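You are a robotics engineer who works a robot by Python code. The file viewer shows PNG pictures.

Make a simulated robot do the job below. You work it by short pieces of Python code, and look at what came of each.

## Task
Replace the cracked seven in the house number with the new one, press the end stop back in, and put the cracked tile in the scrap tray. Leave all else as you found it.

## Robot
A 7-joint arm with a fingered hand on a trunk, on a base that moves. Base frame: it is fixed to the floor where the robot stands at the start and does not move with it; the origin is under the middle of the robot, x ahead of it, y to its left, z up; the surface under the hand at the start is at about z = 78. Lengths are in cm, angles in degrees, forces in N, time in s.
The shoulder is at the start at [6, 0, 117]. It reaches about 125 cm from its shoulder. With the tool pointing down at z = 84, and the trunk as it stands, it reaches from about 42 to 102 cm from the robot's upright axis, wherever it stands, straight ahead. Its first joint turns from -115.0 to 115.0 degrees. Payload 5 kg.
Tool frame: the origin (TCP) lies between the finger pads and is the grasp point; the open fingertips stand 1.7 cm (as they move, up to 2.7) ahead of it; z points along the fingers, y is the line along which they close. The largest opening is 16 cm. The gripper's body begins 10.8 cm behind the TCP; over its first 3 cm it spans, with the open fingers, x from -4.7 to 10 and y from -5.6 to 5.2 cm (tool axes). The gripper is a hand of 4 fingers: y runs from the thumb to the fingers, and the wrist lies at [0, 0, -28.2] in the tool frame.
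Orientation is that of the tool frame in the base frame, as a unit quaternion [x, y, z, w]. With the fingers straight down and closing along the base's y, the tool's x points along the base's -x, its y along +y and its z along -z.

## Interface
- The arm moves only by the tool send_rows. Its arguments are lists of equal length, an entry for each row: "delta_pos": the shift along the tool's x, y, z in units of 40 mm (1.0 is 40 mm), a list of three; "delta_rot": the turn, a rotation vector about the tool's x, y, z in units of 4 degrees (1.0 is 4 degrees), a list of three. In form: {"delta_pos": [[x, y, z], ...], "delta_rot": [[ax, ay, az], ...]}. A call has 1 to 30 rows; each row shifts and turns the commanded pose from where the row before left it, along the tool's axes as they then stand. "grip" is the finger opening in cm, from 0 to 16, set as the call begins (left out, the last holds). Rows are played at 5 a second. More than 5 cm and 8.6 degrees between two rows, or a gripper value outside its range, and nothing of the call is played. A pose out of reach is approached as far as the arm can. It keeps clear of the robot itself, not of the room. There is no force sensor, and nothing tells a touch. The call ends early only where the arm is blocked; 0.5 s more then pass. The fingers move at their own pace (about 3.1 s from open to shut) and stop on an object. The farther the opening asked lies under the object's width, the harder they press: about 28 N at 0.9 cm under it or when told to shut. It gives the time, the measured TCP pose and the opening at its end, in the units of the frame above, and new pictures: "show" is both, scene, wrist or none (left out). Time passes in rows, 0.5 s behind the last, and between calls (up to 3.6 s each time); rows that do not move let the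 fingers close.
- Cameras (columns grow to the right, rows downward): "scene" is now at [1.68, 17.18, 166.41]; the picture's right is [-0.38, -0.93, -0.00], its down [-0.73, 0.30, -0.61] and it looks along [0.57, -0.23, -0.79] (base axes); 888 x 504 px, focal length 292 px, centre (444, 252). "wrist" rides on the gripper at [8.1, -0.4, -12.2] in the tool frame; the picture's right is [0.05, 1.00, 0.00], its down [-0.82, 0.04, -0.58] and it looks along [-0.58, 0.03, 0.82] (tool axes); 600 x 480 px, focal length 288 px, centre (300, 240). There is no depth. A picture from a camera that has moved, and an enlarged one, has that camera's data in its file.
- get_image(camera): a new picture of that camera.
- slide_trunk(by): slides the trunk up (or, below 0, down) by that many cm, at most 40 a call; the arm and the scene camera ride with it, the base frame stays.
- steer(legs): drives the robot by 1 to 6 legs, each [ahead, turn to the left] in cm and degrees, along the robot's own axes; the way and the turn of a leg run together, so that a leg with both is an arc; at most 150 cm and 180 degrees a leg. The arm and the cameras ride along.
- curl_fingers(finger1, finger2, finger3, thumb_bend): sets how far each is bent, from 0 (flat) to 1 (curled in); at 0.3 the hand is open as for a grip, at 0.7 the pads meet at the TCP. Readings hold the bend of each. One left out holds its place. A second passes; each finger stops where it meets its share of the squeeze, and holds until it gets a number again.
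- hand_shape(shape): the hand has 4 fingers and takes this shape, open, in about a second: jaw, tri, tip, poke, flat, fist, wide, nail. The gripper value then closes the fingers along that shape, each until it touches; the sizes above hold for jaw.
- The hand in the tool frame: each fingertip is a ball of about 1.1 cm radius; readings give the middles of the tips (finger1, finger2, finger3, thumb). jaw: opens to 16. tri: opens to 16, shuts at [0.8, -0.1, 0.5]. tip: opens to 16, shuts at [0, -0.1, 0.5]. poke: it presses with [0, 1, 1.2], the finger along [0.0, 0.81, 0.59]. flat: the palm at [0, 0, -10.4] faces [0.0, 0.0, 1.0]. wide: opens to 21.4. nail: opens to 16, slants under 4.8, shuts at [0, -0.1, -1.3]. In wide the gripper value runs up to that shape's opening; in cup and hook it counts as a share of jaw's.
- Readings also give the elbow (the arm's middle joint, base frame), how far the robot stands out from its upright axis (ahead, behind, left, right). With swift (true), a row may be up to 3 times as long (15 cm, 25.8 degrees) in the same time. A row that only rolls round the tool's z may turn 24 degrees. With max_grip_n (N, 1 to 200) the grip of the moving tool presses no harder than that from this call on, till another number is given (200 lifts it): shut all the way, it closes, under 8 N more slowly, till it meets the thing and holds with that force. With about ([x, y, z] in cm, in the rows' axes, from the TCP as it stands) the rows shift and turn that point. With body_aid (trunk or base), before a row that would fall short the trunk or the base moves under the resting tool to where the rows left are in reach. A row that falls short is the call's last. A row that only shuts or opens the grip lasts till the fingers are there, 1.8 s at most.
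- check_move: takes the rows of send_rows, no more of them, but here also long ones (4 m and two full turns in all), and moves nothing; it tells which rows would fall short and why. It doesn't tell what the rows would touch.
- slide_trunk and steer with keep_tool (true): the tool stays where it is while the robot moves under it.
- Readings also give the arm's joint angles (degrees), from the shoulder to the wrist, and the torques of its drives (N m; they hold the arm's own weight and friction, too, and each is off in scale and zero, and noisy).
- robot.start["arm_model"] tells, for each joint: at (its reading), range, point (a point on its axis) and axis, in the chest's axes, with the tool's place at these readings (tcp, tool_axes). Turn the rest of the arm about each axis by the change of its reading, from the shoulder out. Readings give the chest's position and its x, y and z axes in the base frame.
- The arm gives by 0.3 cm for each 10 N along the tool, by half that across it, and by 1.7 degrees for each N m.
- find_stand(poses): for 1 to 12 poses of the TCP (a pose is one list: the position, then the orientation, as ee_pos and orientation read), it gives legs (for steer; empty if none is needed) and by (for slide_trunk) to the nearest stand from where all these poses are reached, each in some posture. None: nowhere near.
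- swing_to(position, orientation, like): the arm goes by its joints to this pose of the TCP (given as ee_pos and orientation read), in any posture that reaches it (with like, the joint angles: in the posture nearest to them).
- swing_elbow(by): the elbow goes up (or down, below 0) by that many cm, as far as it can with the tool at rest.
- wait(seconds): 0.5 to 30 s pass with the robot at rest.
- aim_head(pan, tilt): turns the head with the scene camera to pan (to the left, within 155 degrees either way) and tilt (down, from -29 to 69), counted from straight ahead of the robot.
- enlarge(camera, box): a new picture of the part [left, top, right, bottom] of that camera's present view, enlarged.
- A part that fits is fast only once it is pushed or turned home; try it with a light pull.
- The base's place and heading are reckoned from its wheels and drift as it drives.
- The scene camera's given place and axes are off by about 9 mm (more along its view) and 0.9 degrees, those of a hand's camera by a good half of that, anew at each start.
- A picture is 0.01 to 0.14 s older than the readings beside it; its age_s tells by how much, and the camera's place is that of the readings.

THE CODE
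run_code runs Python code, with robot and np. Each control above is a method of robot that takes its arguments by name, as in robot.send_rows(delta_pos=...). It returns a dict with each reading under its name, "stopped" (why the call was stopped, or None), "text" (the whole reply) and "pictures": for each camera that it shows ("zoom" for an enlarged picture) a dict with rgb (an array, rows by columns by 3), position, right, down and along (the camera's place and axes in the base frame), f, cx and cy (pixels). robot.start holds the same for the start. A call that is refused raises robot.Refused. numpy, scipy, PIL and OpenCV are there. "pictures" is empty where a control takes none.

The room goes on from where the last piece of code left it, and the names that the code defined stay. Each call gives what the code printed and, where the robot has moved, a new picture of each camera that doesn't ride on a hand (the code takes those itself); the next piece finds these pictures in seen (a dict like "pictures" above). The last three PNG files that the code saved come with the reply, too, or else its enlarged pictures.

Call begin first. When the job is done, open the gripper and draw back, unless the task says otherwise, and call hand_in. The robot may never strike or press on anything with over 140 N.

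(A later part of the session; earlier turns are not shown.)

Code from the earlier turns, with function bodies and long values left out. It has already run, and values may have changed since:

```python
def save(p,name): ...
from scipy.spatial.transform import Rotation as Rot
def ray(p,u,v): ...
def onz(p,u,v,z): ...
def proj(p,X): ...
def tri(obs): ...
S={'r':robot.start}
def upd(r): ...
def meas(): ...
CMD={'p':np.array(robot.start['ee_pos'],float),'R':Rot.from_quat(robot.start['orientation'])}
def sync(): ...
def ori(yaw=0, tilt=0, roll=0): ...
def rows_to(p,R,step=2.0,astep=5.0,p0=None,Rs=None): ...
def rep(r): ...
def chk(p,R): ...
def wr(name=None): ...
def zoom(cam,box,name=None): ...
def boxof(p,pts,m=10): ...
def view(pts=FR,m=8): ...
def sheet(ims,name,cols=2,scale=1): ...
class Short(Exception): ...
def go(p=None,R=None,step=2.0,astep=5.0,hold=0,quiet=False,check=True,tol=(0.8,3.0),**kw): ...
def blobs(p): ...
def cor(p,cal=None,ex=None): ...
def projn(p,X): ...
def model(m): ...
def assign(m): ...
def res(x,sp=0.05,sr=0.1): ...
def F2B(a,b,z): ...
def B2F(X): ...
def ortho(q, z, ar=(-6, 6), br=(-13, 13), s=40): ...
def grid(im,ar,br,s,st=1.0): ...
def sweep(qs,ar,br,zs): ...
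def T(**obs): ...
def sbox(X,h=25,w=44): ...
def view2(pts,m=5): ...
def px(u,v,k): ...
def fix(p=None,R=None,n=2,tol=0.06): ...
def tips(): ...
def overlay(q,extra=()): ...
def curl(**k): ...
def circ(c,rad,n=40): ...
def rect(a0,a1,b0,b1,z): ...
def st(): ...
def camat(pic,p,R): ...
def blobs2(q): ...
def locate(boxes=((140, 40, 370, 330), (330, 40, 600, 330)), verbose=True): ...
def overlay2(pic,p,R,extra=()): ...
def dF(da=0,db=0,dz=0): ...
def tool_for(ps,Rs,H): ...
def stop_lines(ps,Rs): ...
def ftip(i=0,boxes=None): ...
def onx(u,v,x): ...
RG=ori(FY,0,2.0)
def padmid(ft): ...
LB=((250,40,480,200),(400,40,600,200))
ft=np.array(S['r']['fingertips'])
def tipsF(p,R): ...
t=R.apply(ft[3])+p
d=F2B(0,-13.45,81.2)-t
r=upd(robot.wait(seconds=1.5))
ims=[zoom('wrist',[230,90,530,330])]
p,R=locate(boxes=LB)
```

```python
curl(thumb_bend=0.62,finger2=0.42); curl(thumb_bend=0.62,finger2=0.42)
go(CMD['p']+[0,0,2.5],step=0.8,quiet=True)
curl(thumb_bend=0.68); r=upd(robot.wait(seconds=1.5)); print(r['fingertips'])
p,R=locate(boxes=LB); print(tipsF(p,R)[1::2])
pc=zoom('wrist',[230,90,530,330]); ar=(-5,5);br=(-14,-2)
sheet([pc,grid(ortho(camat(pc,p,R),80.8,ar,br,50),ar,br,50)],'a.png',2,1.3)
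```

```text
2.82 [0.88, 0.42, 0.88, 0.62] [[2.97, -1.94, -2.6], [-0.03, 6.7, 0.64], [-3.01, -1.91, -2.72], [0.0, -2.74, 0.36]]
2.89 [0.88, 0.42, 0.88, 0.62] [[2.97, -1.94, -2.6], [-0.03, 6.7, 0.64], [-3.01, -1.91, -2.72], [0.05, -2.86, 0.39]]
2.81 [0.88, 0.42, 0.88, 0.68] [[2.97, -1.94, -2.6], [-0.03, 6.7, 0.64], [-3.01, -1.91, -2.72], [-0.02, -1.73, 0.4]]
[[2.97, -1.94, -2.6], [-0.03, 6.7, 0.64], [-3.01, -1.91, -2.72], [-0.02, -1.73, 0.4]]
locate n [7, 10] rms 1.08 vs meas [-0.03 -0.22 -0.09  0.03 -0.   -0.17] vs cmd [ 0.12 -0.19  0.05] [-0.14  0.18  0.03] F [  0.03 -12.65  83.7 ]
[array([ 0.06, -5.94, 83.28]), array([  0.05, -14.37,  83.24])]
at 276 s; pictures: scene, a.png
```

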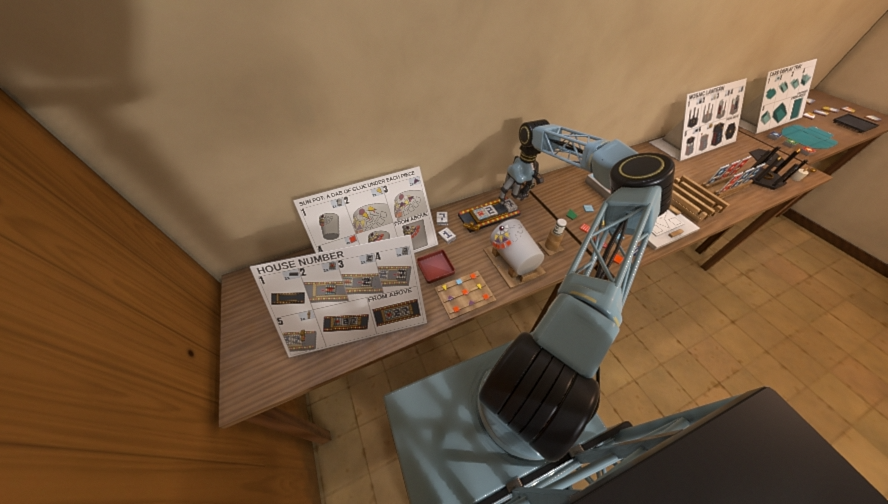

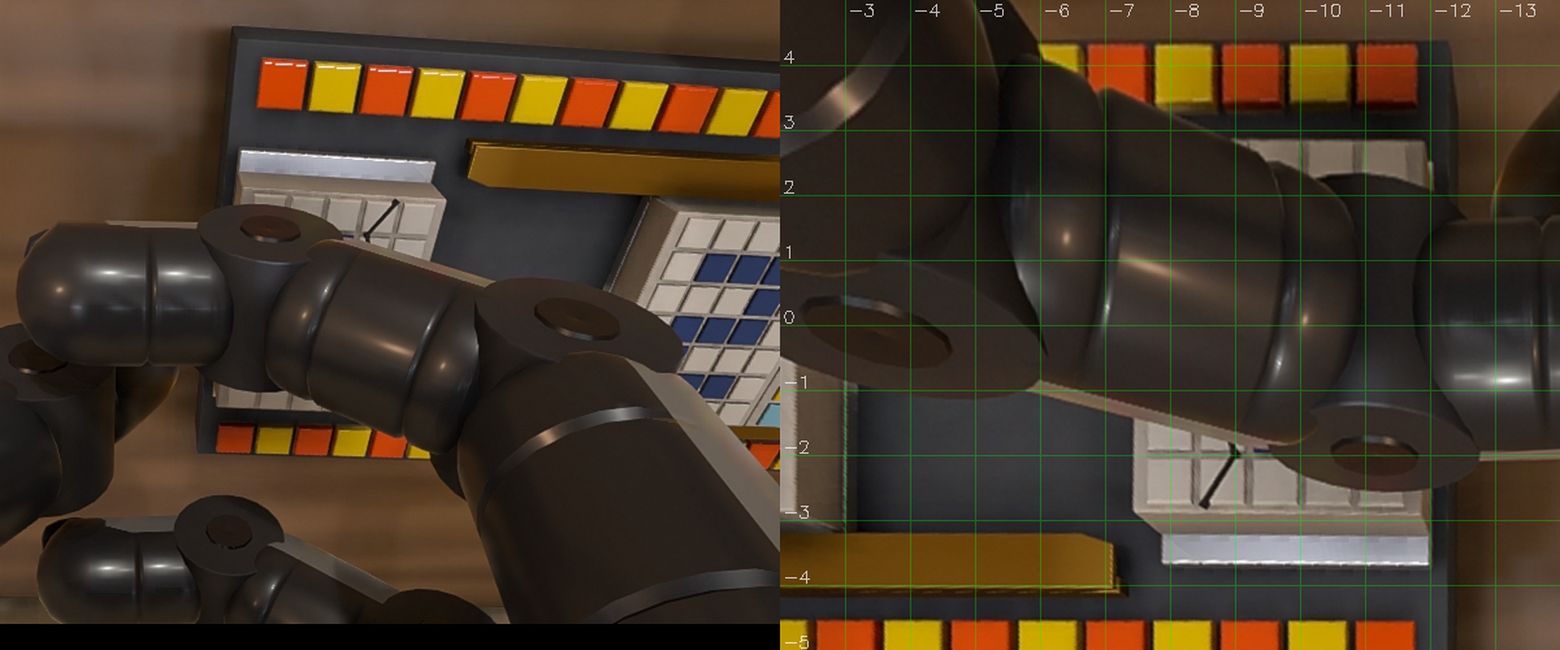

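```python
go(CMD['p']+dF(-0.05,0.6,0),quiet=True); go(CMD['p']+[0,0,-2.4],step=0.6,hold=1,quiet=True)
go(CMD['p']+dF(0,0.45,0),step=0.25,hold=1,quiet=True)
p,R=locate(boxes=LB); print(tipsF(p,R)[1::2],S['r']['joint torques'])
ims=[zoom('wrist',[230,90,530,330])]
curl(finger2=0.56); 
for i in range(2): r=upd(robot.wait(seconds=1)); print(r['fingertips'],r['bend'])
p,R=locate(boxes=LB); print(tipsF(p,R)[1::2],S['r']['joint torques'])
ims.append(zoom('wrist',[230,90,530,330]))
sheet(ims,'a.png',2,1.3)
zoom('scene',sbox(F2B(0,-9,81),17,30),'b.png')
```

```text
locate n [7, 8] rms 1.2 vs meas [-0.01 -0.2  -0.02  0.04  0.   -0.15] vs cmd [ 0.12 -0.28  0.04] [-0.13  0.19  0.05] F [ -0.02 -11.69  81.29]
[array([ 0.01, -4.97, 80.87]), array([  0.  , -13.4 ,  80.83])] [-1.04, -44.72, 14.96, -6.31, 0.01, -0.03, 0.02]
2.81 [0.88, 0.52, 0.88, 0.68] [[2.97, -1.94, -2.6], [-0.03, 4.63, 0.66], [-3.01, -1.91, -2.72], [0.01, -1.76, 0.33]]
[[2.97, -1.94, -2.6], [0.05, 4.52, 0.63], [-3.01, -1.91, -2.72], [0.01, -1.76, 0.33]] [0.88, 0.53, 0.88, 0.68]
[[2.97, -1.94, -2.6], [-0.02, 4.57, 0.63], [-3.01, -1.91, -2.72], [-0.02, -1.64, 0.38]] [0.88, 0.52, 0.88, 0.67]
locate n [7, 8] rms 1.04 vs meas [-0.02 -0.14 -0.03  0.04  0.   -0.19] vs cmd [ 0.11 -0.26  0.01] [-0.13  0.18  0.01] F [ -0.03 -11.67  81.26]
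[array([-0.01, -7.08, 80.78]), array([ -0.01, -13.3 ,  80.83])] [-0.93, -44.7, 15.66, -6.5, 0.26, -0.07, -0.07]
at 282 s; pictures: scene, a.png, b.png
```

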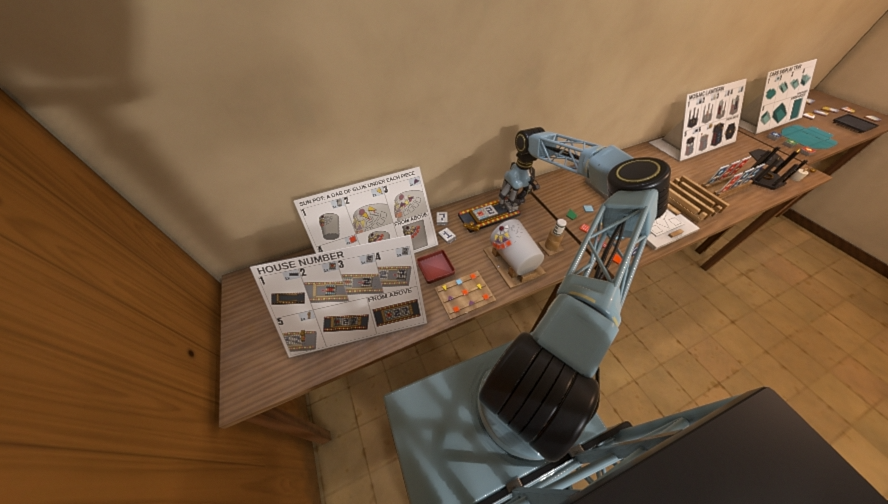

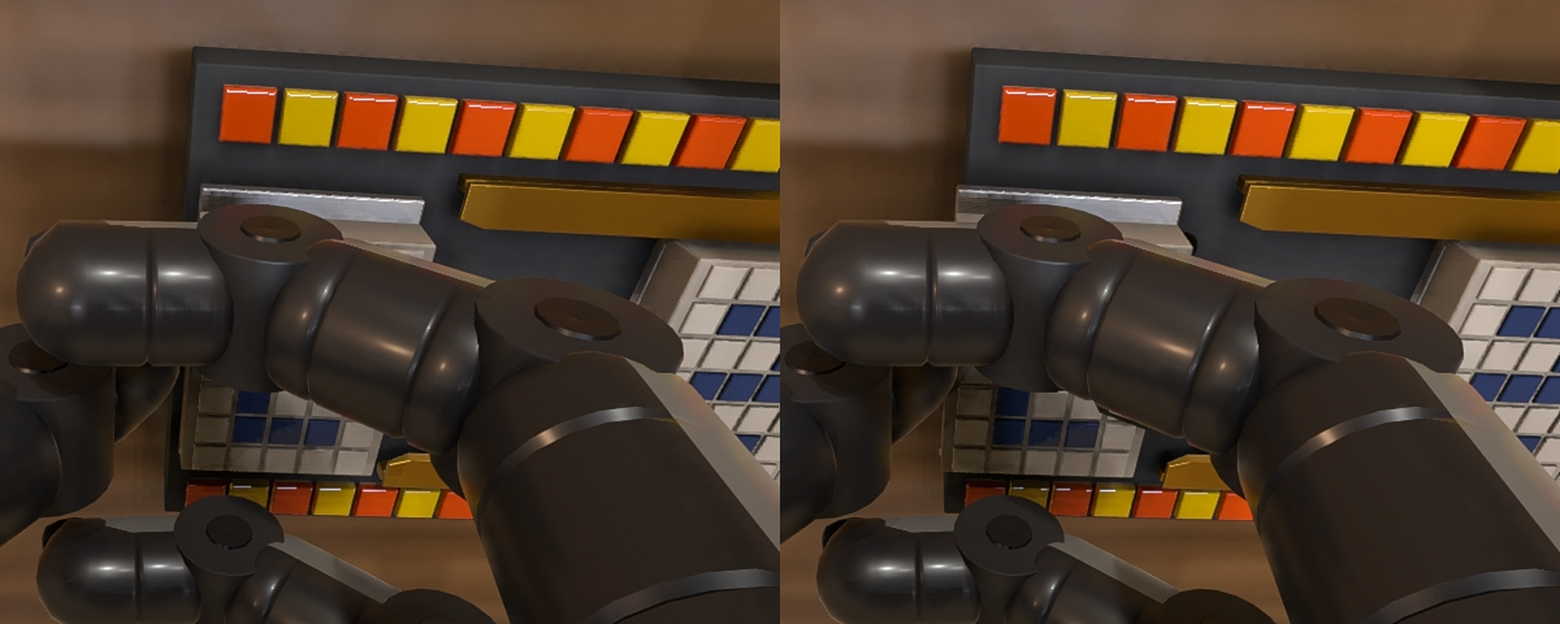

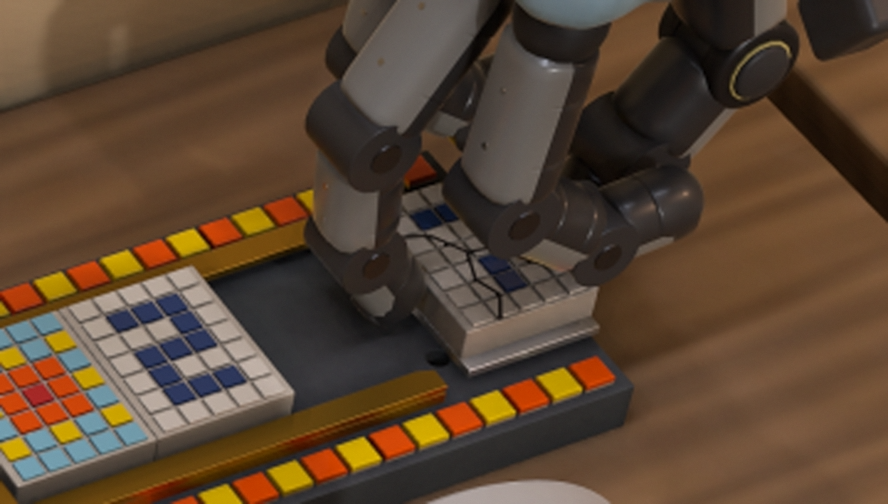

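```python
ims=[]
go(CMD['p']+[0,0,0.8],step=0.2,hold=1,quiet=True); print(S['r']['fingertips']); ims.append(zoom('wrist',[230,90,530,330]))
go(CMD['p']+[0,0,1.0],step=0.4,hold=1,quiet=True); r=upd(robot.wait(seconds=5)); print(S['r']['fingertips']); ims.append(zoom('wrist',[230,90,530,330]))
sheet(ims,'a.png',2,1.3)
zoom('scene',sbox(F2B(0,-9,82),17,30),'b.png')
```

```text
[[2.97, -1.94, -2.6], [-0.02, 4.57, 0.63], [-3.01, -1.91, -2.72], [-0.02, -1.64, 0.38]]
[[2.97, -1.94, -2.6], [-0.02, 4.57, 0.63], [-3.01, -1.91, -2.72], [-0.02, -1.64, 0.38]]
at 289 s; pictures: scene, a.png, b.png
```

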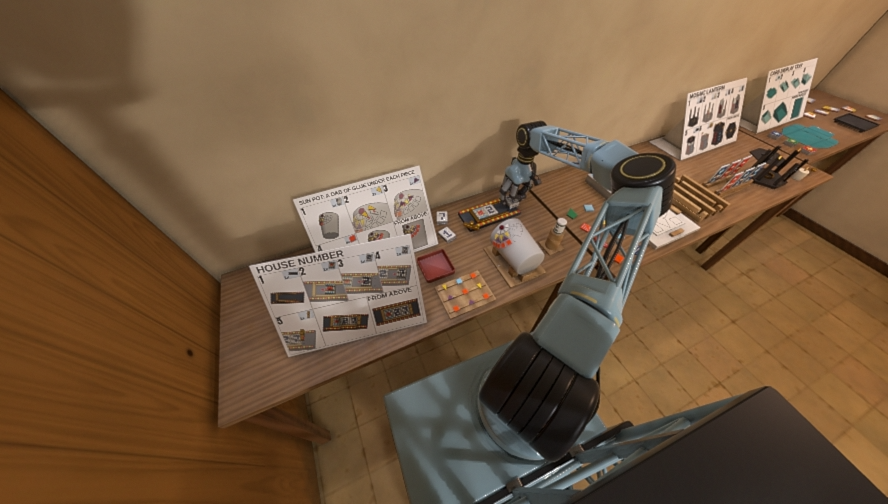

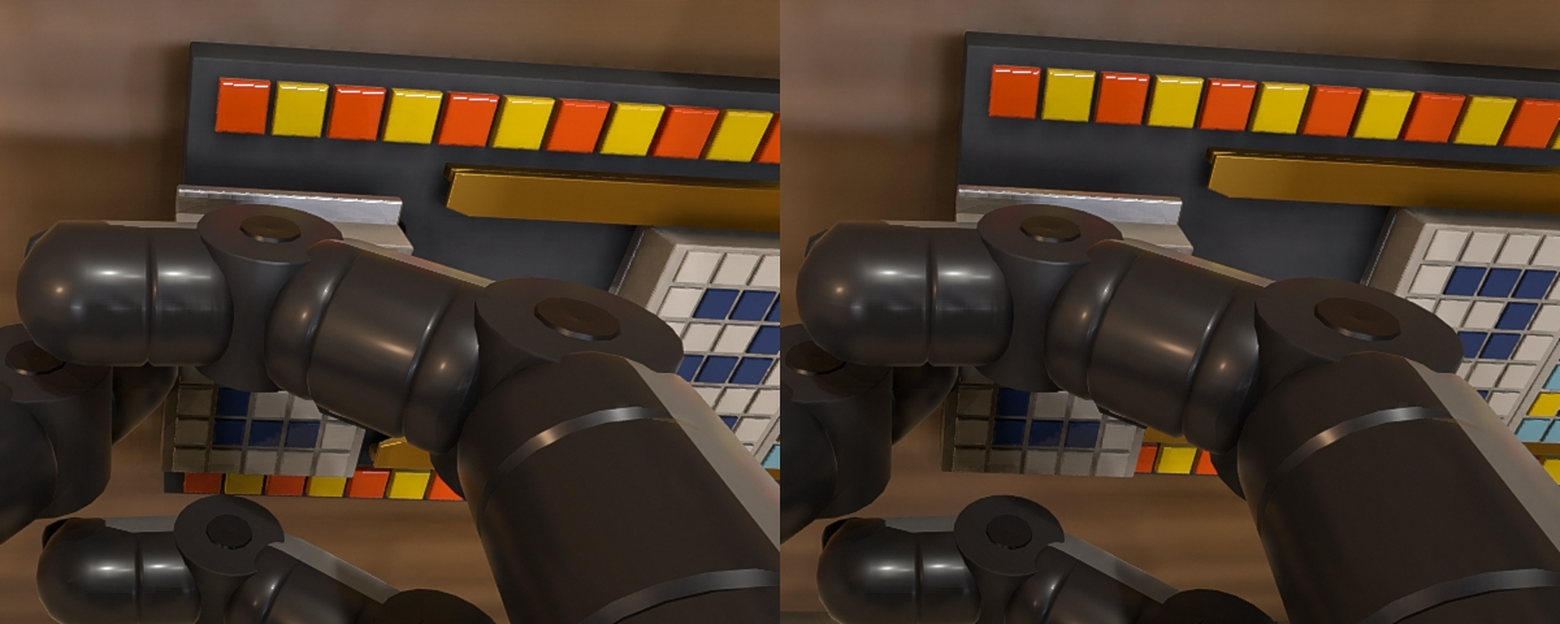

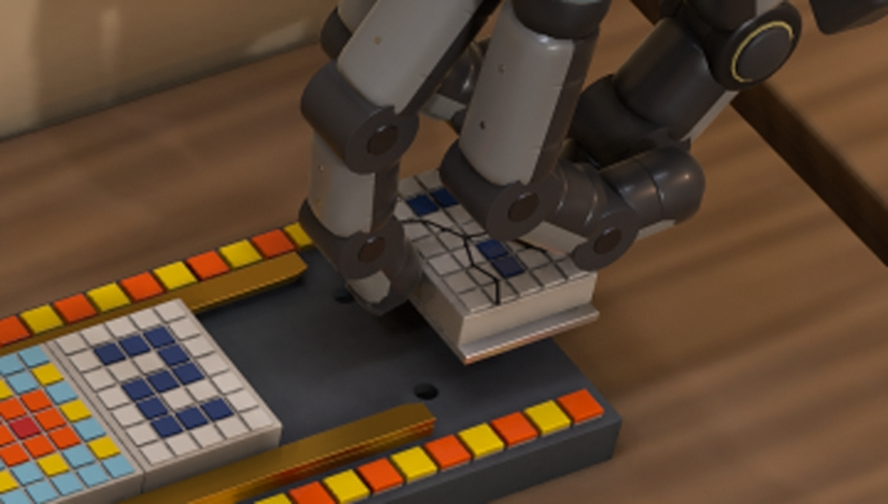

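```python
go(CMD['p']+[0,0,1.5],step=0.8,quiet=True)
go([68,-53,84.5],step=1.2,hold=1)
go([68,-53,80.6],step=0.8,hold=2); st()
for z in (80.2,80.0,79.85,79.7):
    go([68,-53,z],hold=2,quiet=True); st(); print(S['r']['fingertips'][1::2])
wr('a.png')
zoom('scene',sbox([68,-52,81],20,35),'b.png')
```

```text
t 292.0 pos [ 68.   -52.88  84.67] err [0.   0.12 0.17] rerr [-0.17  0.07  0.2 ] open 2.74 stop None
t 293.4 pos [ 68.07 -53.05  80.76] err [ 0.07 -0.05  0.16] rerr [-0.17  0.18  0.2 ] open 2.74 stop None
cmd [ -8.78 -18.95  80.6 ] err [ 0.07 -0.05  0.16] f [ -8.71 -14.41  80.28] th [ -8.68 -20.63  80.33] op 2.74 tq [-0.26, -44.5, 16.33, -6.21, 0.08, -0.06, 0.03]
cmd [ -8.78 -18.95  80.2 ] err [ 0.15  0.   -0.02] f [ -8.62 -14.36  79.7 ] th [ -8.6  -20.58  79.75] op 2.74 tq [-1.3, -44.14, 16.24, -6.6, 0.05, -0.04, 0.06]
[[-0.02, 4.57, 0.63], [-0.02, -1.64, 0.38]]
cmd [ -8.78 -18.95  80.  ] err [ 0.17 -0.09  0.14] f [ -8.61 -14.46  79.66] th [ -8.59 -20.67  79.71] op 2.74 tq [-0.65, -43.46, 15.95, -5.91, 0.27, -0.03, 0.17]
[[-0.02, 4.57, 0.63], [-0.02, -1.64, 0.38]]
cmd [ -8.78 -18.95  79.85] err [ 0.19 -0.09  0.33] f [ -8.61 -14.58  79.76] th [ -8.54 -20.78  79.48] op 2.89 tq [-0.17, -40.86, 14.21, -5.77, -0.19, -0.08, 0.07]
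[[0.0, 4.45, 0.56], [-0.05, -1.76, 0.64]]
cmd [ -8.78 -18.95  79.7 ] err [ 0.21 -0.14  0.43] f [ -8.57 -14.51  79.69] th [ -8.58 -20.89  79.46] op 2.88 tq [0.66, -38.44, 12.66, -4.62, 0.51, 0.31, 0.05]
[[-0.02, 4.57, 0.58], [0.02, -1.81, 0.62]]
at 297 s; pictures: scene, a.png, b.png
```

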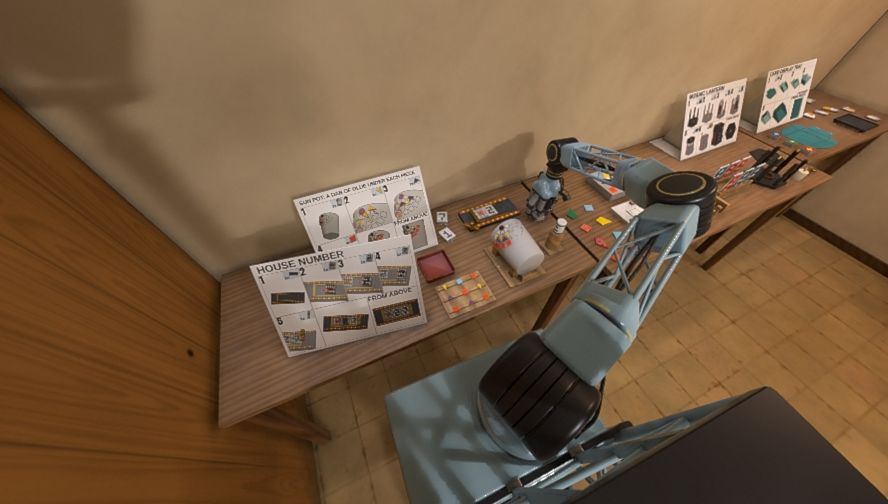

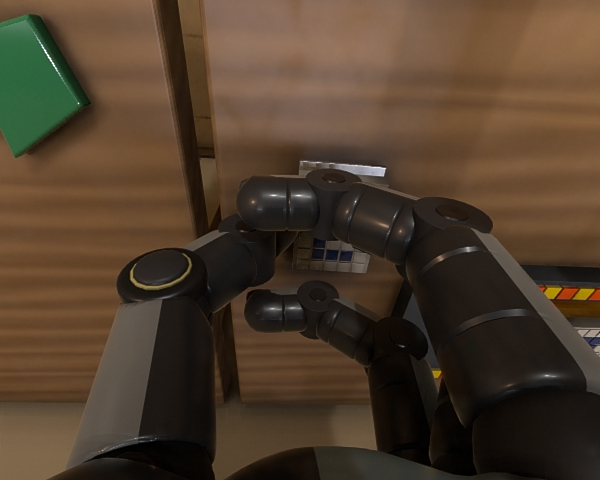

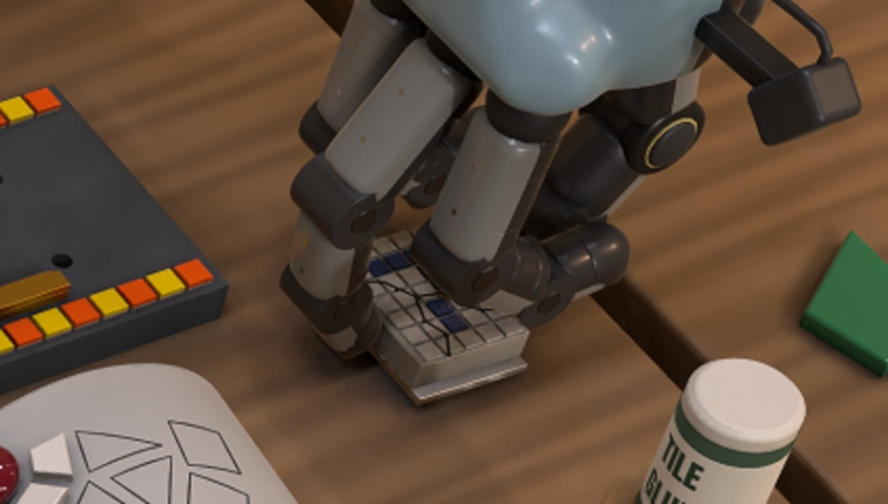

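```python
go([68,-53,80.0],hold=1,quiet=True); st(); print(S['r']['fingertips'][1::2])
curl(finger2=0.47); curl(finger2=0.42,thumb_bend=0.64)
go(CMD['p']+[0,0,2.5],step=0.6,quiet=True); go(CMD['p']+[0,0,4],step=1.5,hold=1)
c1=cor(zoom('wrist',[230,60,430,220],'a.png'))
zoom('scene',sbox([68,-52,81],20,35),'b.png')
```

```text
cmd [ -8.78 -18.95  80.  ] err [ 0.16 -0.18  0.14] f [ -8.62 -14.55  79.71] th [ -8.64 -20.92  79.46] op 2.89 tq [-0.34, -42.52, 15.94, -5.68, 0.21, 0.19, 0.03]
[[-0.02, 4.57, 0.58], [0.02, -1.81, 0.62]]
2.77 [0.88, 0.47, 0.88, 0.67] [[2.97, -1.94, -2.6], [0.02, 5.75, 0.63], [-3.01, -1.91, -2.72], [0.05, -1.77, 0.41]]
2.84 [0.88, 0.42, 0.88, 0.63] [[2.97, -1.94, -2.6], [-0.05, 6.63, 0.6], [-3.01, -1.91, -2.72], [-0.02, -2.49, 0.42]]
t 301.7 pos [ 67.89 -53.14  86.53] err [-0.11 -0.14  0.03] rerr [-0.06  0.19  0.2 ] open 2.84 stop None
at 302 s; pictures: scene, a.png, b.png
```

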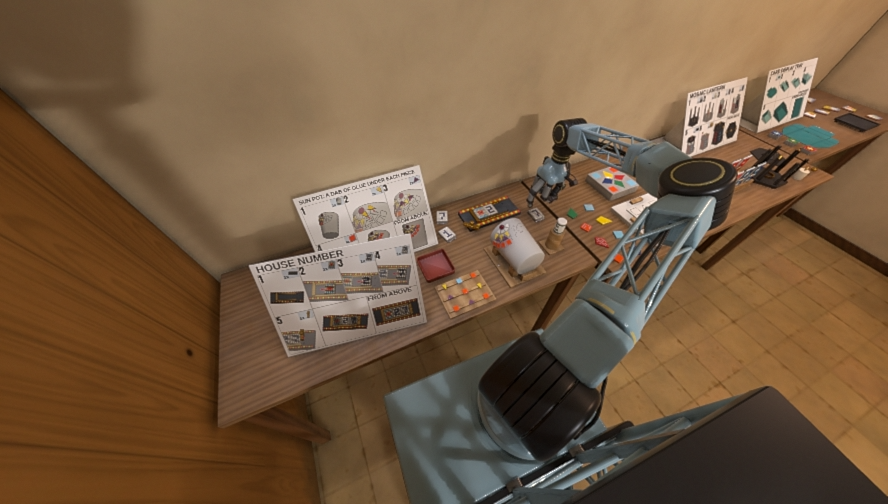

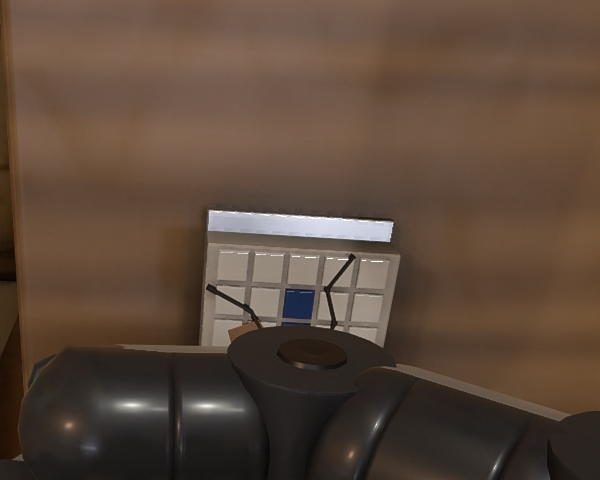

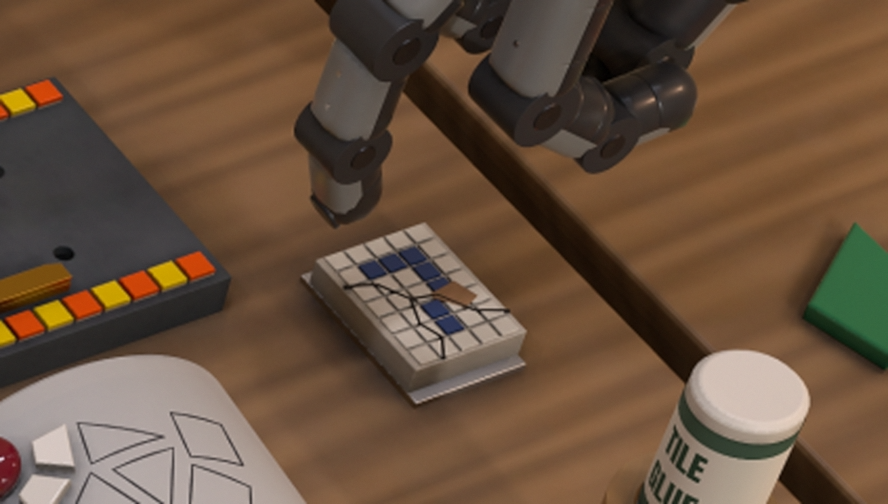

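```python
go([74,-42,95],step=2.5,quiet=True)
RN=ori(-20,0,2)
go([79,-21,95],RN,step=2.5,hold=2); print(S['r']['stands out'],S['r']['elbow'])
curl(thumb_bend=0.68)
LN=((60,0,330,170),(100,60,330,260))
p,R=locate(boxes=LN); n1=camat(zoom('wrist',[300,80,500,240]),p,R); n1w=camat(wr(),p,R)
sheet([n1,n1w],'a.png',2,1.5)
zoom('scene',sbox([80,-15,88],40,70),'b.png')
```

```text
t 306.0 pos [ 79.14 -21.05  95.  ] err [ 0.14 -0.05  0.  ] rerr [-0.13  0.02  0.19] open 2.84 stop None
[85.0, 31.0, 35.0, 44.9] [36.3, -35.68, 135.2]
2.77 [0.88, 0.42, 0.88, 0.67] [[2.97, -1.94, -2.6], [-0.05, 6.63, 0.6], [-3.01, -1.91, -2.72], [0.05, -1.7, 0.41]]
locate n [28, 30] rms 0.38 vs meas [0.06 0.15 0.05 0.19 0.07 0.01] vs cmd [0.2  0.07 0.06] [0.05 0.09 0.2 ] F [ 3.65 12.67 95.06]
at 307 s; pictures: scene, a.png, b.png
```

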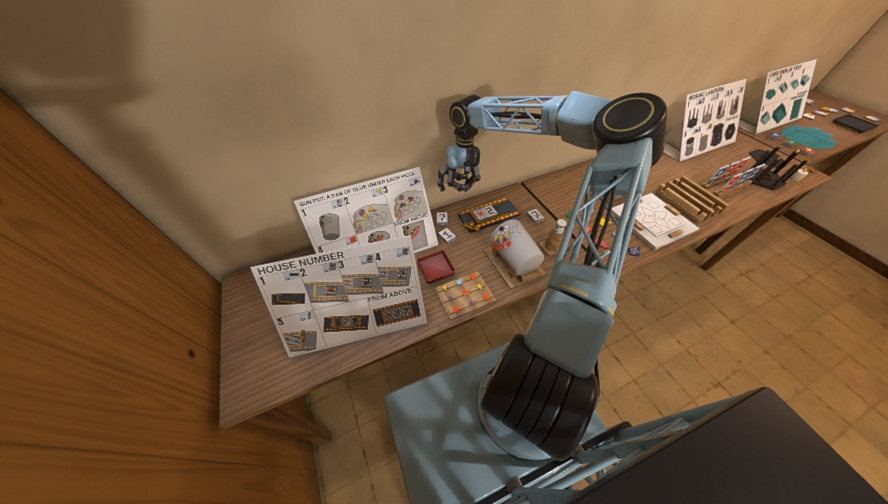

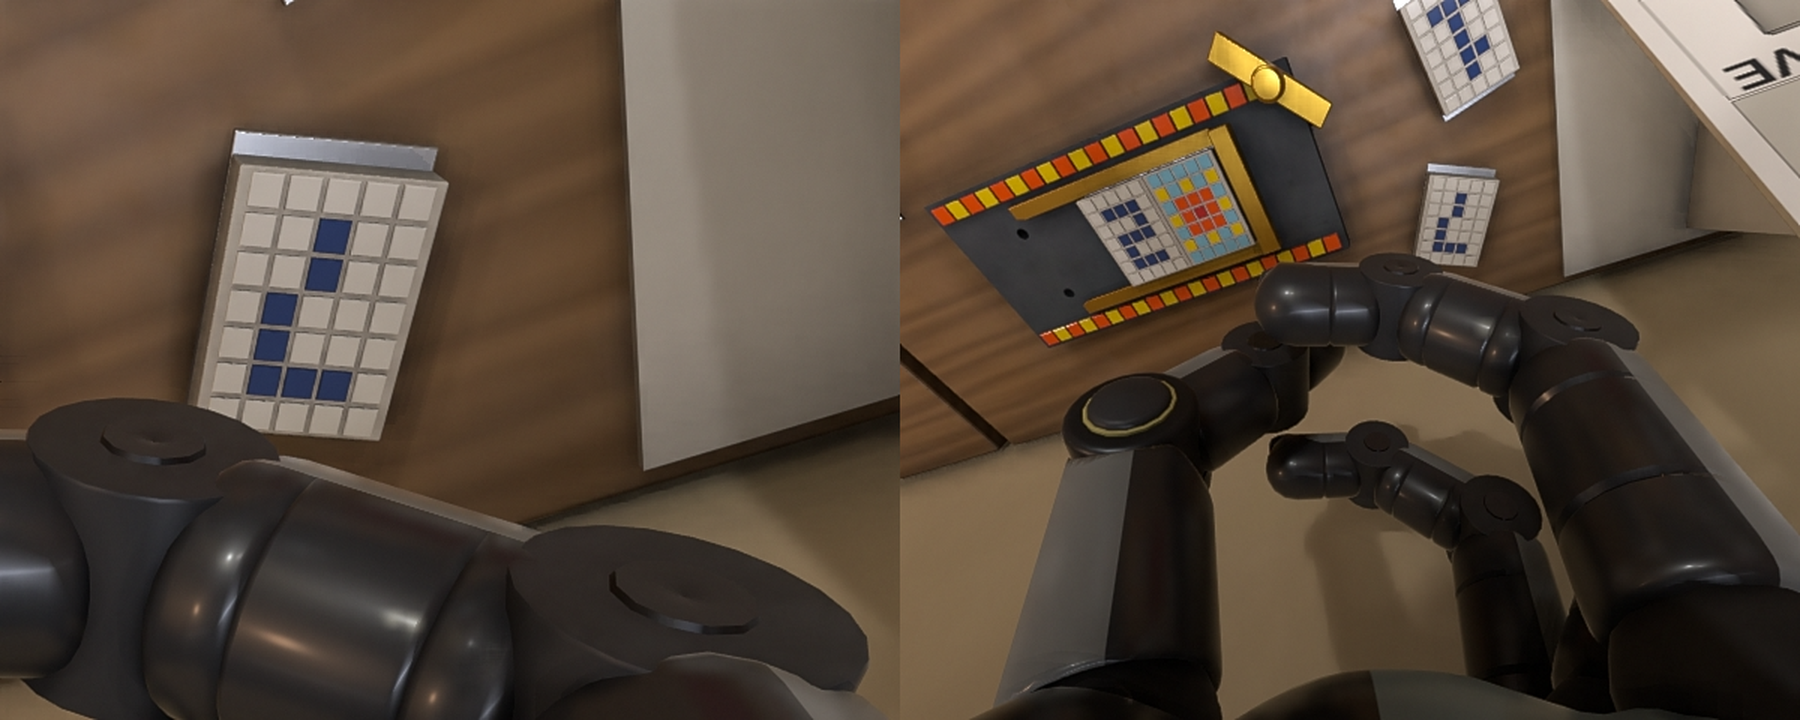

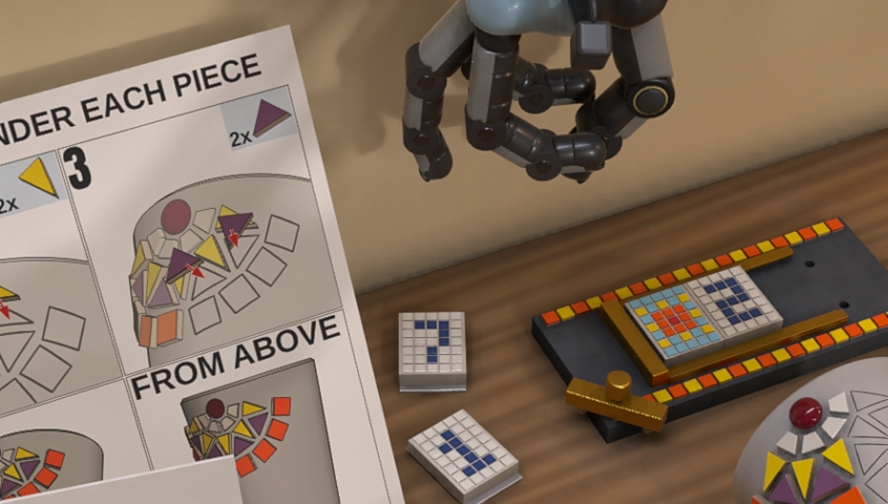

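```python
ZN=79.42
A_,B_,C_=[onz(n1,u/1.5,v/1.5,ZN) for u,v in ((241,165),(448,182),(380,439))]
print(A_,B_,C_,np.linalg.norm(B_-A_),np.linalg.norm(C_-B_))
yawN=np.degrees(np.arctan2(*(C_-B_)[[1,0]])); yaw2=np.degrees(np.arctan2(*(B_-A_)[[1,0]]))-90; CN=(A_+C_)/2
print(yawN,yaw2,CN)
print('blue',[onz(n1,u/1.5,v/1.5,ZN+0.05) for u,v in ((331,237),(299,383))])
print('cardbase',onz(n1,643/1.5,470/1.5,78.1),onz(n1,620/1.5,0,78.1),'wall',onz(n1,530/1.5,523/1.5,77.9),onz(n1,899/1.5,415/1.5,77.9))
offN=p-CMD['p']
yawN=(yawN+yaw2)/2
RN=ori(yawN-0.2,0,1.0); ft=np.array(S['r']['fingertips'])
ey=np.array([-np.sin(np.radians(yawN)),np.cos(np.radians(yawN)),0]); ex=np.array([ey[1],-ey[0],0])
TH=CN-ey*(2.22+1.3+0.45)
tp=np.r_[TH[:2],84]-RN.apply(ft[3])-offN; print(tp)
go(tp+[0,0,6],RN,step=1.5,quiet=True); go(tp,RN,step=1.2,hold=2); print(S['r']['stands out'])
LN=((0,0,330,170),(60,100,300,300))
p,R=locate(boxes=LN); n2=camat(zoom('wrist',[230,90,530,330]),p,R)
def tile_lines(c,yaw,ztop):
    Rz=Rot.from_euler('z',yaw,degrees=True)
    return [[Rz.apply([x_*2.87,y_*2.22,0])+np.r_[c[:2],ztop] for x_,y_ in ((-1,-1),(1,-1),(1,1),(-1,1))],[Rz.apply([x_*3.36,y_*2.24,0])+np.r_[c[:2],ztop-1.3] for x_,y_ in ((-1,-1),(1,-1),(1,1),(-1,1))]]
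sheet([overlay2(n2,p,R,tile_lines(CN,yawN,ZN)),wr()],'a.png',2,1.5)
zoom('scene',sbox([80,-15,85],34,60),'b.png')
```

```text
[ 78.12 -15.39  79.42] [ 79.69 -11.32  79.42] [ 84.96 -13.35  79.42] 4.3662740978690335 5.654493318056462
-21.072017033390853 -20.994176638147366 [ 81.54 -14.37  79.42]
blue [array([ 80.07, -13.82,  79.47]), array([ 83.05, -14.96,  79.47])]
cardbase [88.37 -6.87 78.1 ] [77.57 -7.26 78.1 ] wall [89.15 -9.6  77.9 ] [88.85 -0.68 77.9 ]
[ 80.58 -16.59  84.38]
t 310.2 pos [ 80.7  -16.57  84.22] err [ 0.12  0.02 -0.16] rerr [-0.12  0.33 -0.08] open 2.77 stop None
[86.8, 31.0, 35.0, 43.2]
locate n [10, 13] rms 1.15 vs meas [ 0.07  0.07  0.08  0.2   0.   -0.16] vs cmd [ 0.2   0.09 -0.08] [ 0.08  0.33 -0.24] F [ 5.4  17.04 84.3 ]
at 310 s; pictures: scene, a.png, b.png
```

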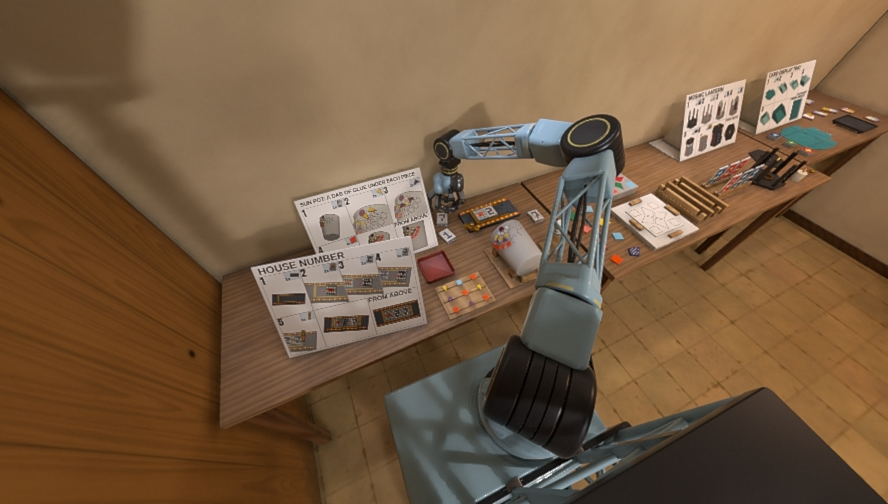

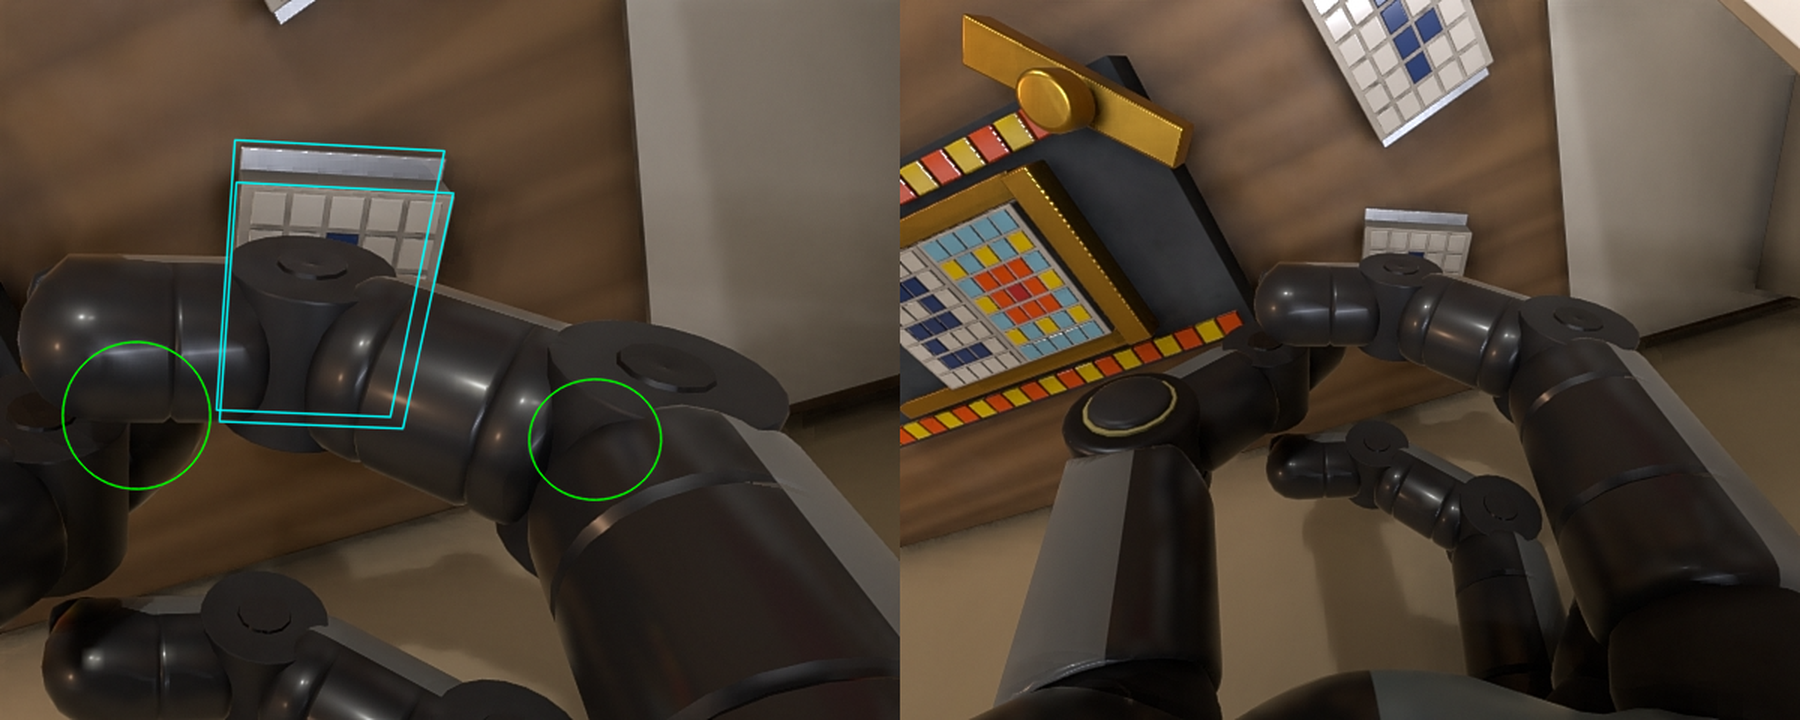

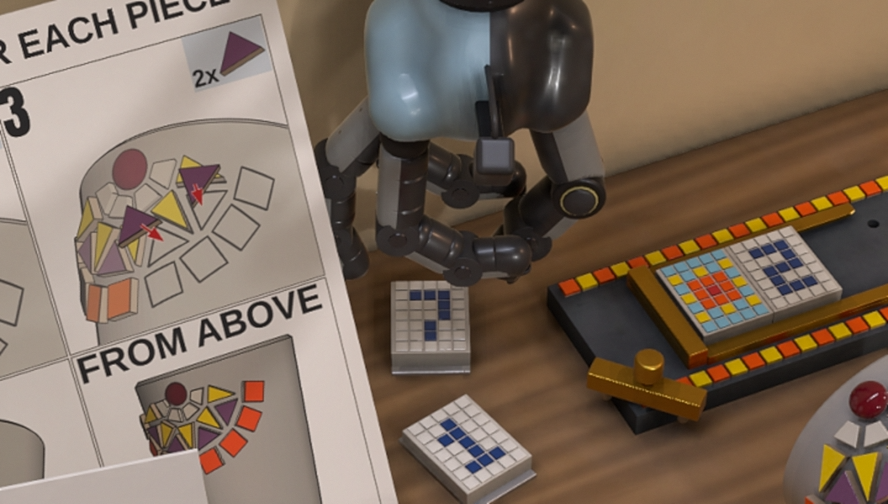

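```python
def rel(p,R,c=None):
    c=CN if c is None else c
    T_=R.apply(np.array(S['r']['fingertips']))+p
    return [np.array([(t-c)@ex,(t-c)@ey,t[2]]) for t in T_[1::2]]
print(rel(p,R))
go(CMD['p']+ex*0.05+[0,0,-3.7],step=0.7,hold=2,quiet=True); p,R=locate(boxes=LN); print(rel(p,R),S['r']['joint torques'])
for dz in (-0.3,-0.15,-0.12):
    go(CMD['p']+[0,0,dz],hold=2,quiet=True); p,R=locate(boxes=LN); print(rel(p,R),S['r']['fingertips'][1::2],S['r']['joint torques'])
n2=camat(zoom('wrist',[230,90,530,330]),p,R)
sheet([overlay2(n2,p,R,tile_lines(CN,yawN,ZN)),wr()],'a.png',2,1.5)
zoom('scene',sbox([80,-15,81],20,35),'b.png')
```

```text
[array([ 0.14,  4.38, 83.81]), array([-0.02, -3.95, 83.86])]
locate n [0, 3] rms 0.28 vs meas [ 0.11  0.12 -0.25  0.03 -0.    0.02] vs cmd [ 0.24  0.06 -0.27] [-0.09  0.33 -0.06] F [ 5.48 16.98 80.41]
[array([ 0.22,  4.36, 79.9 ]), array([ 0.09, -3.97, 79.98])] [0.02, -41.2, 15.55, -5.71, 0.17, -0.11, -0.01]
locate n [0, 2] rms 0.35 vs meas [ 0.06  0.17 -0.09  0.01 -0.   -0.01] vs cmd [ 0.19  0.17 -0.11] [-0.11  0.33 -0.09] F [ 5.44 17.09 80.27]
[array([ 0.15,  4.45, 79.76]), array([ 0.01, -3.88, 79.83])] [[-0.05, 6.63, 0.6], [0.05, -1.7, 0.41]] [-1.09, -40.64, 15.97, -6.27, 0.13, -0.19, 0.09]
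locate n [0, 2] rms 0.39 vs meas [ 0.09  0.12 -0.06  0.01 -0.   -0.01] vs cmd [ 0.21  0.15 -0.1 ] [-0.11  0.33 -0.09] F [ 5.46 17.07 80.12]
[array([ 0.17,  4.44, 79.61]), array([ 0.03, -3.89, 79.69])] [[-0.05, 6.63, 0.6], [0.05, -1.7, 0.41]] [-0.58, -40.55, 14.73, -6.51, 0.24, -0.16, 0.07]
locate n [0, 1] rms 0.03 vs meas [ 0.13  0.21 -0.16  0.02 -0.    0.01] vs cmd [ 0.23  0.15 -0.13] [-0.11  0.33 -0.07] F [ 5.48 17.07 79.98]
[array([ 0.19,  4.44, 79.47]), array([ 0.05, -3.89, 79.55])] [[-0.05, 6.63, 0.6], [0.05, -1.7, 0.41]] [-0.21, -40.86, 15.68, -5.15, 0.13, -0.24, -0.03]
at 314 s; pictures: scene, a.png, b.png
```

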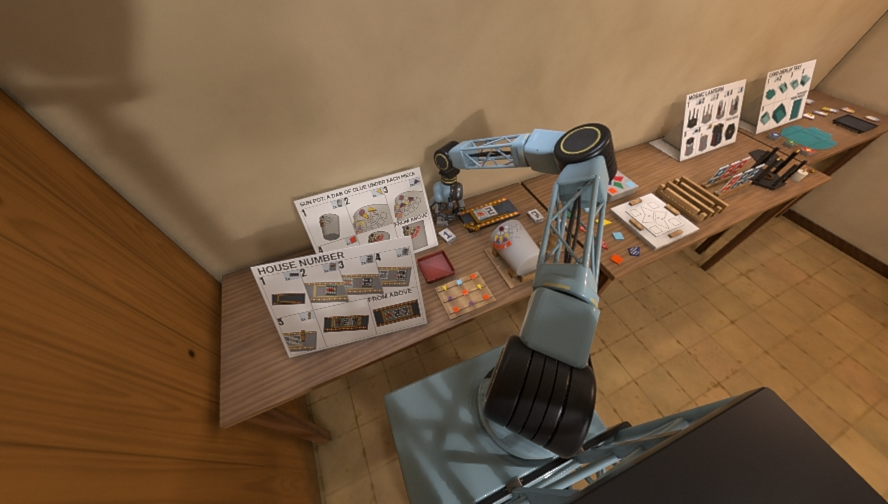

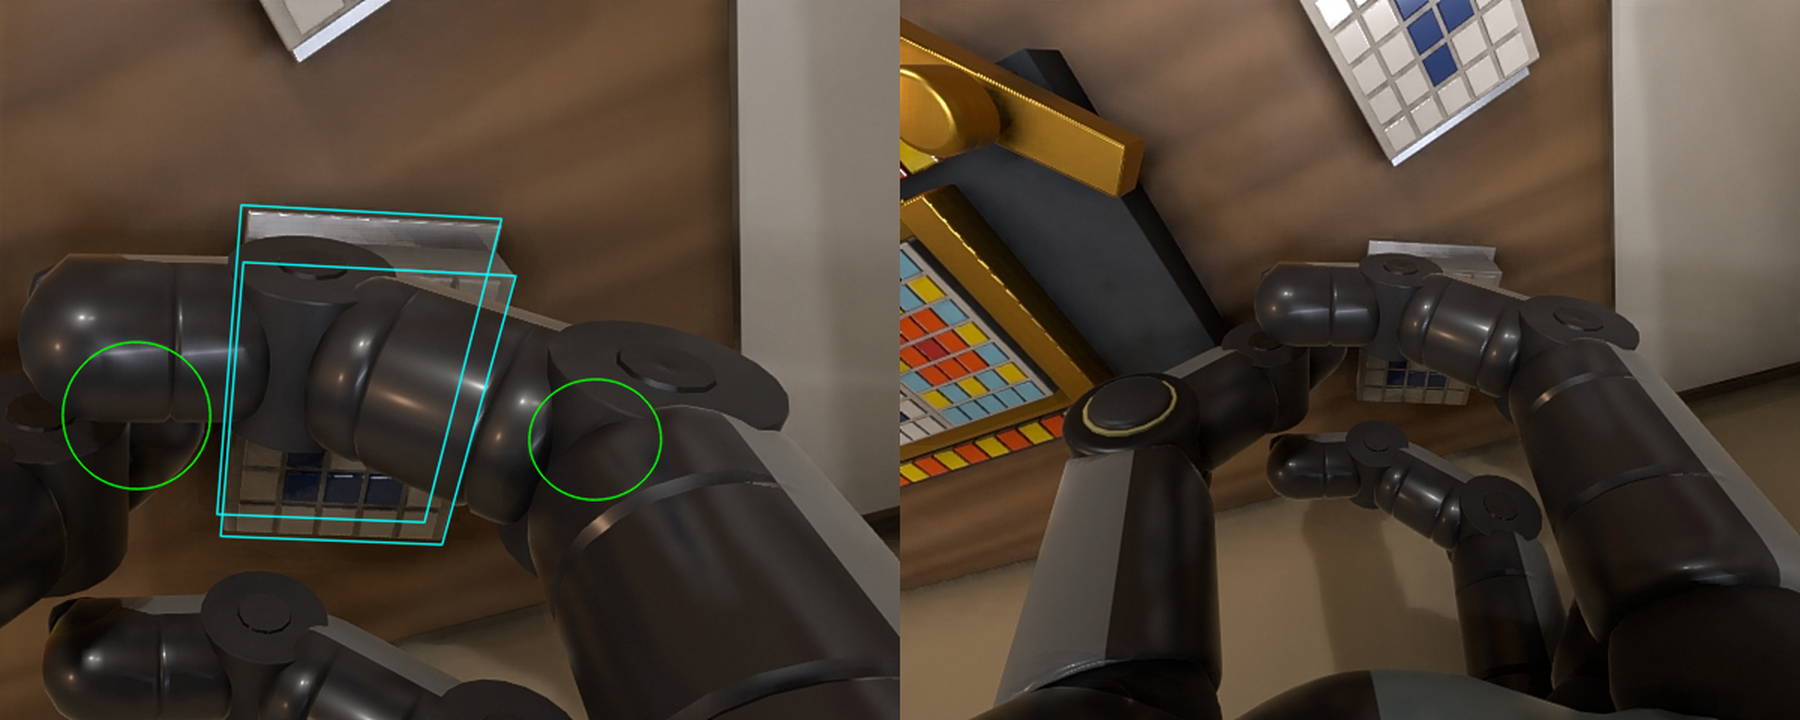

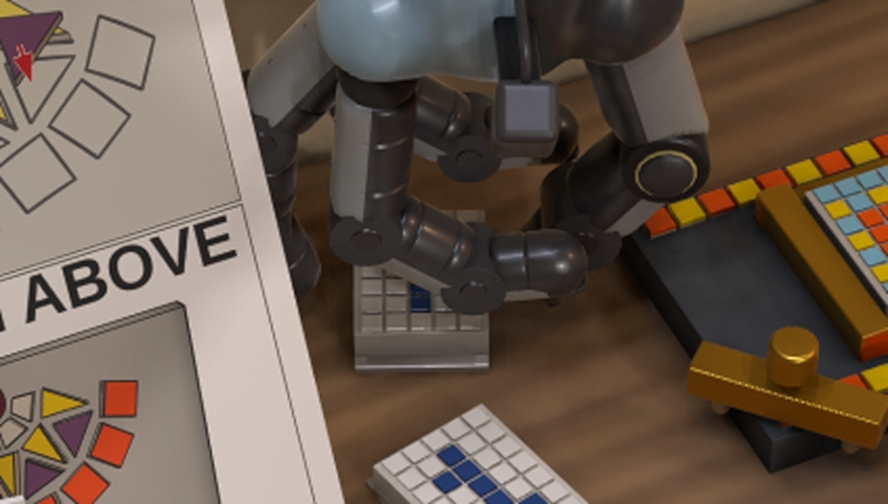

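```python
go(CMD['p']+ey*0.35-ex*0.05+[0,0,-0.08],hold=2,quiet=True); p,R=locate(boxes=LN); print(rel(p,R),S['r']['fingertips'][1::2],S['r']['joint torques'])
ims=[zoom('wrist',[230,90,530,330])]
curl(finger2=0.56)
for i in range(2): r=upd(robot.wait(seconds=1)); print(r['fingertips'][1::2],r['bend'])
p,R=locate(boxes=LN); print(rel(p,R),S['r']['joint torques'])
ims.append(zoom('wrist',[230,90,530,330]))
sheet(ims,'a.png',2,1.3)
zoom('scene',sbox([80,-15,81],20,35),'b.png')
```

```text
locate n [0, 2] rms 0.36 vs meas [ 0.08  0.24 -0.12  0.02 -0.   -0.01] vs cmd [ 0.17  0.18 -0.11] [-0.11  0.33 -0.09] F [ 5.51 17.44 79.92]
[array([ 0.07,  4.8 , 79.41]), array([-0.07, -3.53, 79.48])] [[-0.05, 6.63, 0.6], [0.05, -1.7, 0.41]] [-0.84, -40.43, 15.94, -5.62, 0.15, -0.01, 0.03]
2.83 [0.88, 0.53, 0.88, 0.68] [[2.97, -1.94, -2.6], [-0.08, 4.5, 0.54], [-3.01, -1.91, -2.72], [-0.02, -1.81, 0.47]]
[[0.06, 4.67, 0.55], [0.04, -1.64, 0.49]] [0.88, 0.52, 0.88, 0.69]
[[0.06, 4.67, 0.55], [0.04, -1.64, 0.49]] [0.88, 0.52, 0.88, 0.69]
locate n [0, 2] rms 0.53 vs meas [ 0.12  0.06 -0.23  0.03 -0.    0.04] vs cmd [ 0.22  0.02 -0.18] [-0.1   0.33 -0.04] F [ 5.56 17.28 79.85]
[array([ 0.06,  2.71, 79.36]), array([ 0.05, -3.6 , 79.34])] [-0.33, -41.32, 16.29, -6.42, 0.27, -0.15, 0.06]
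at 318 s; pictures: scene, a.png, b.png
```

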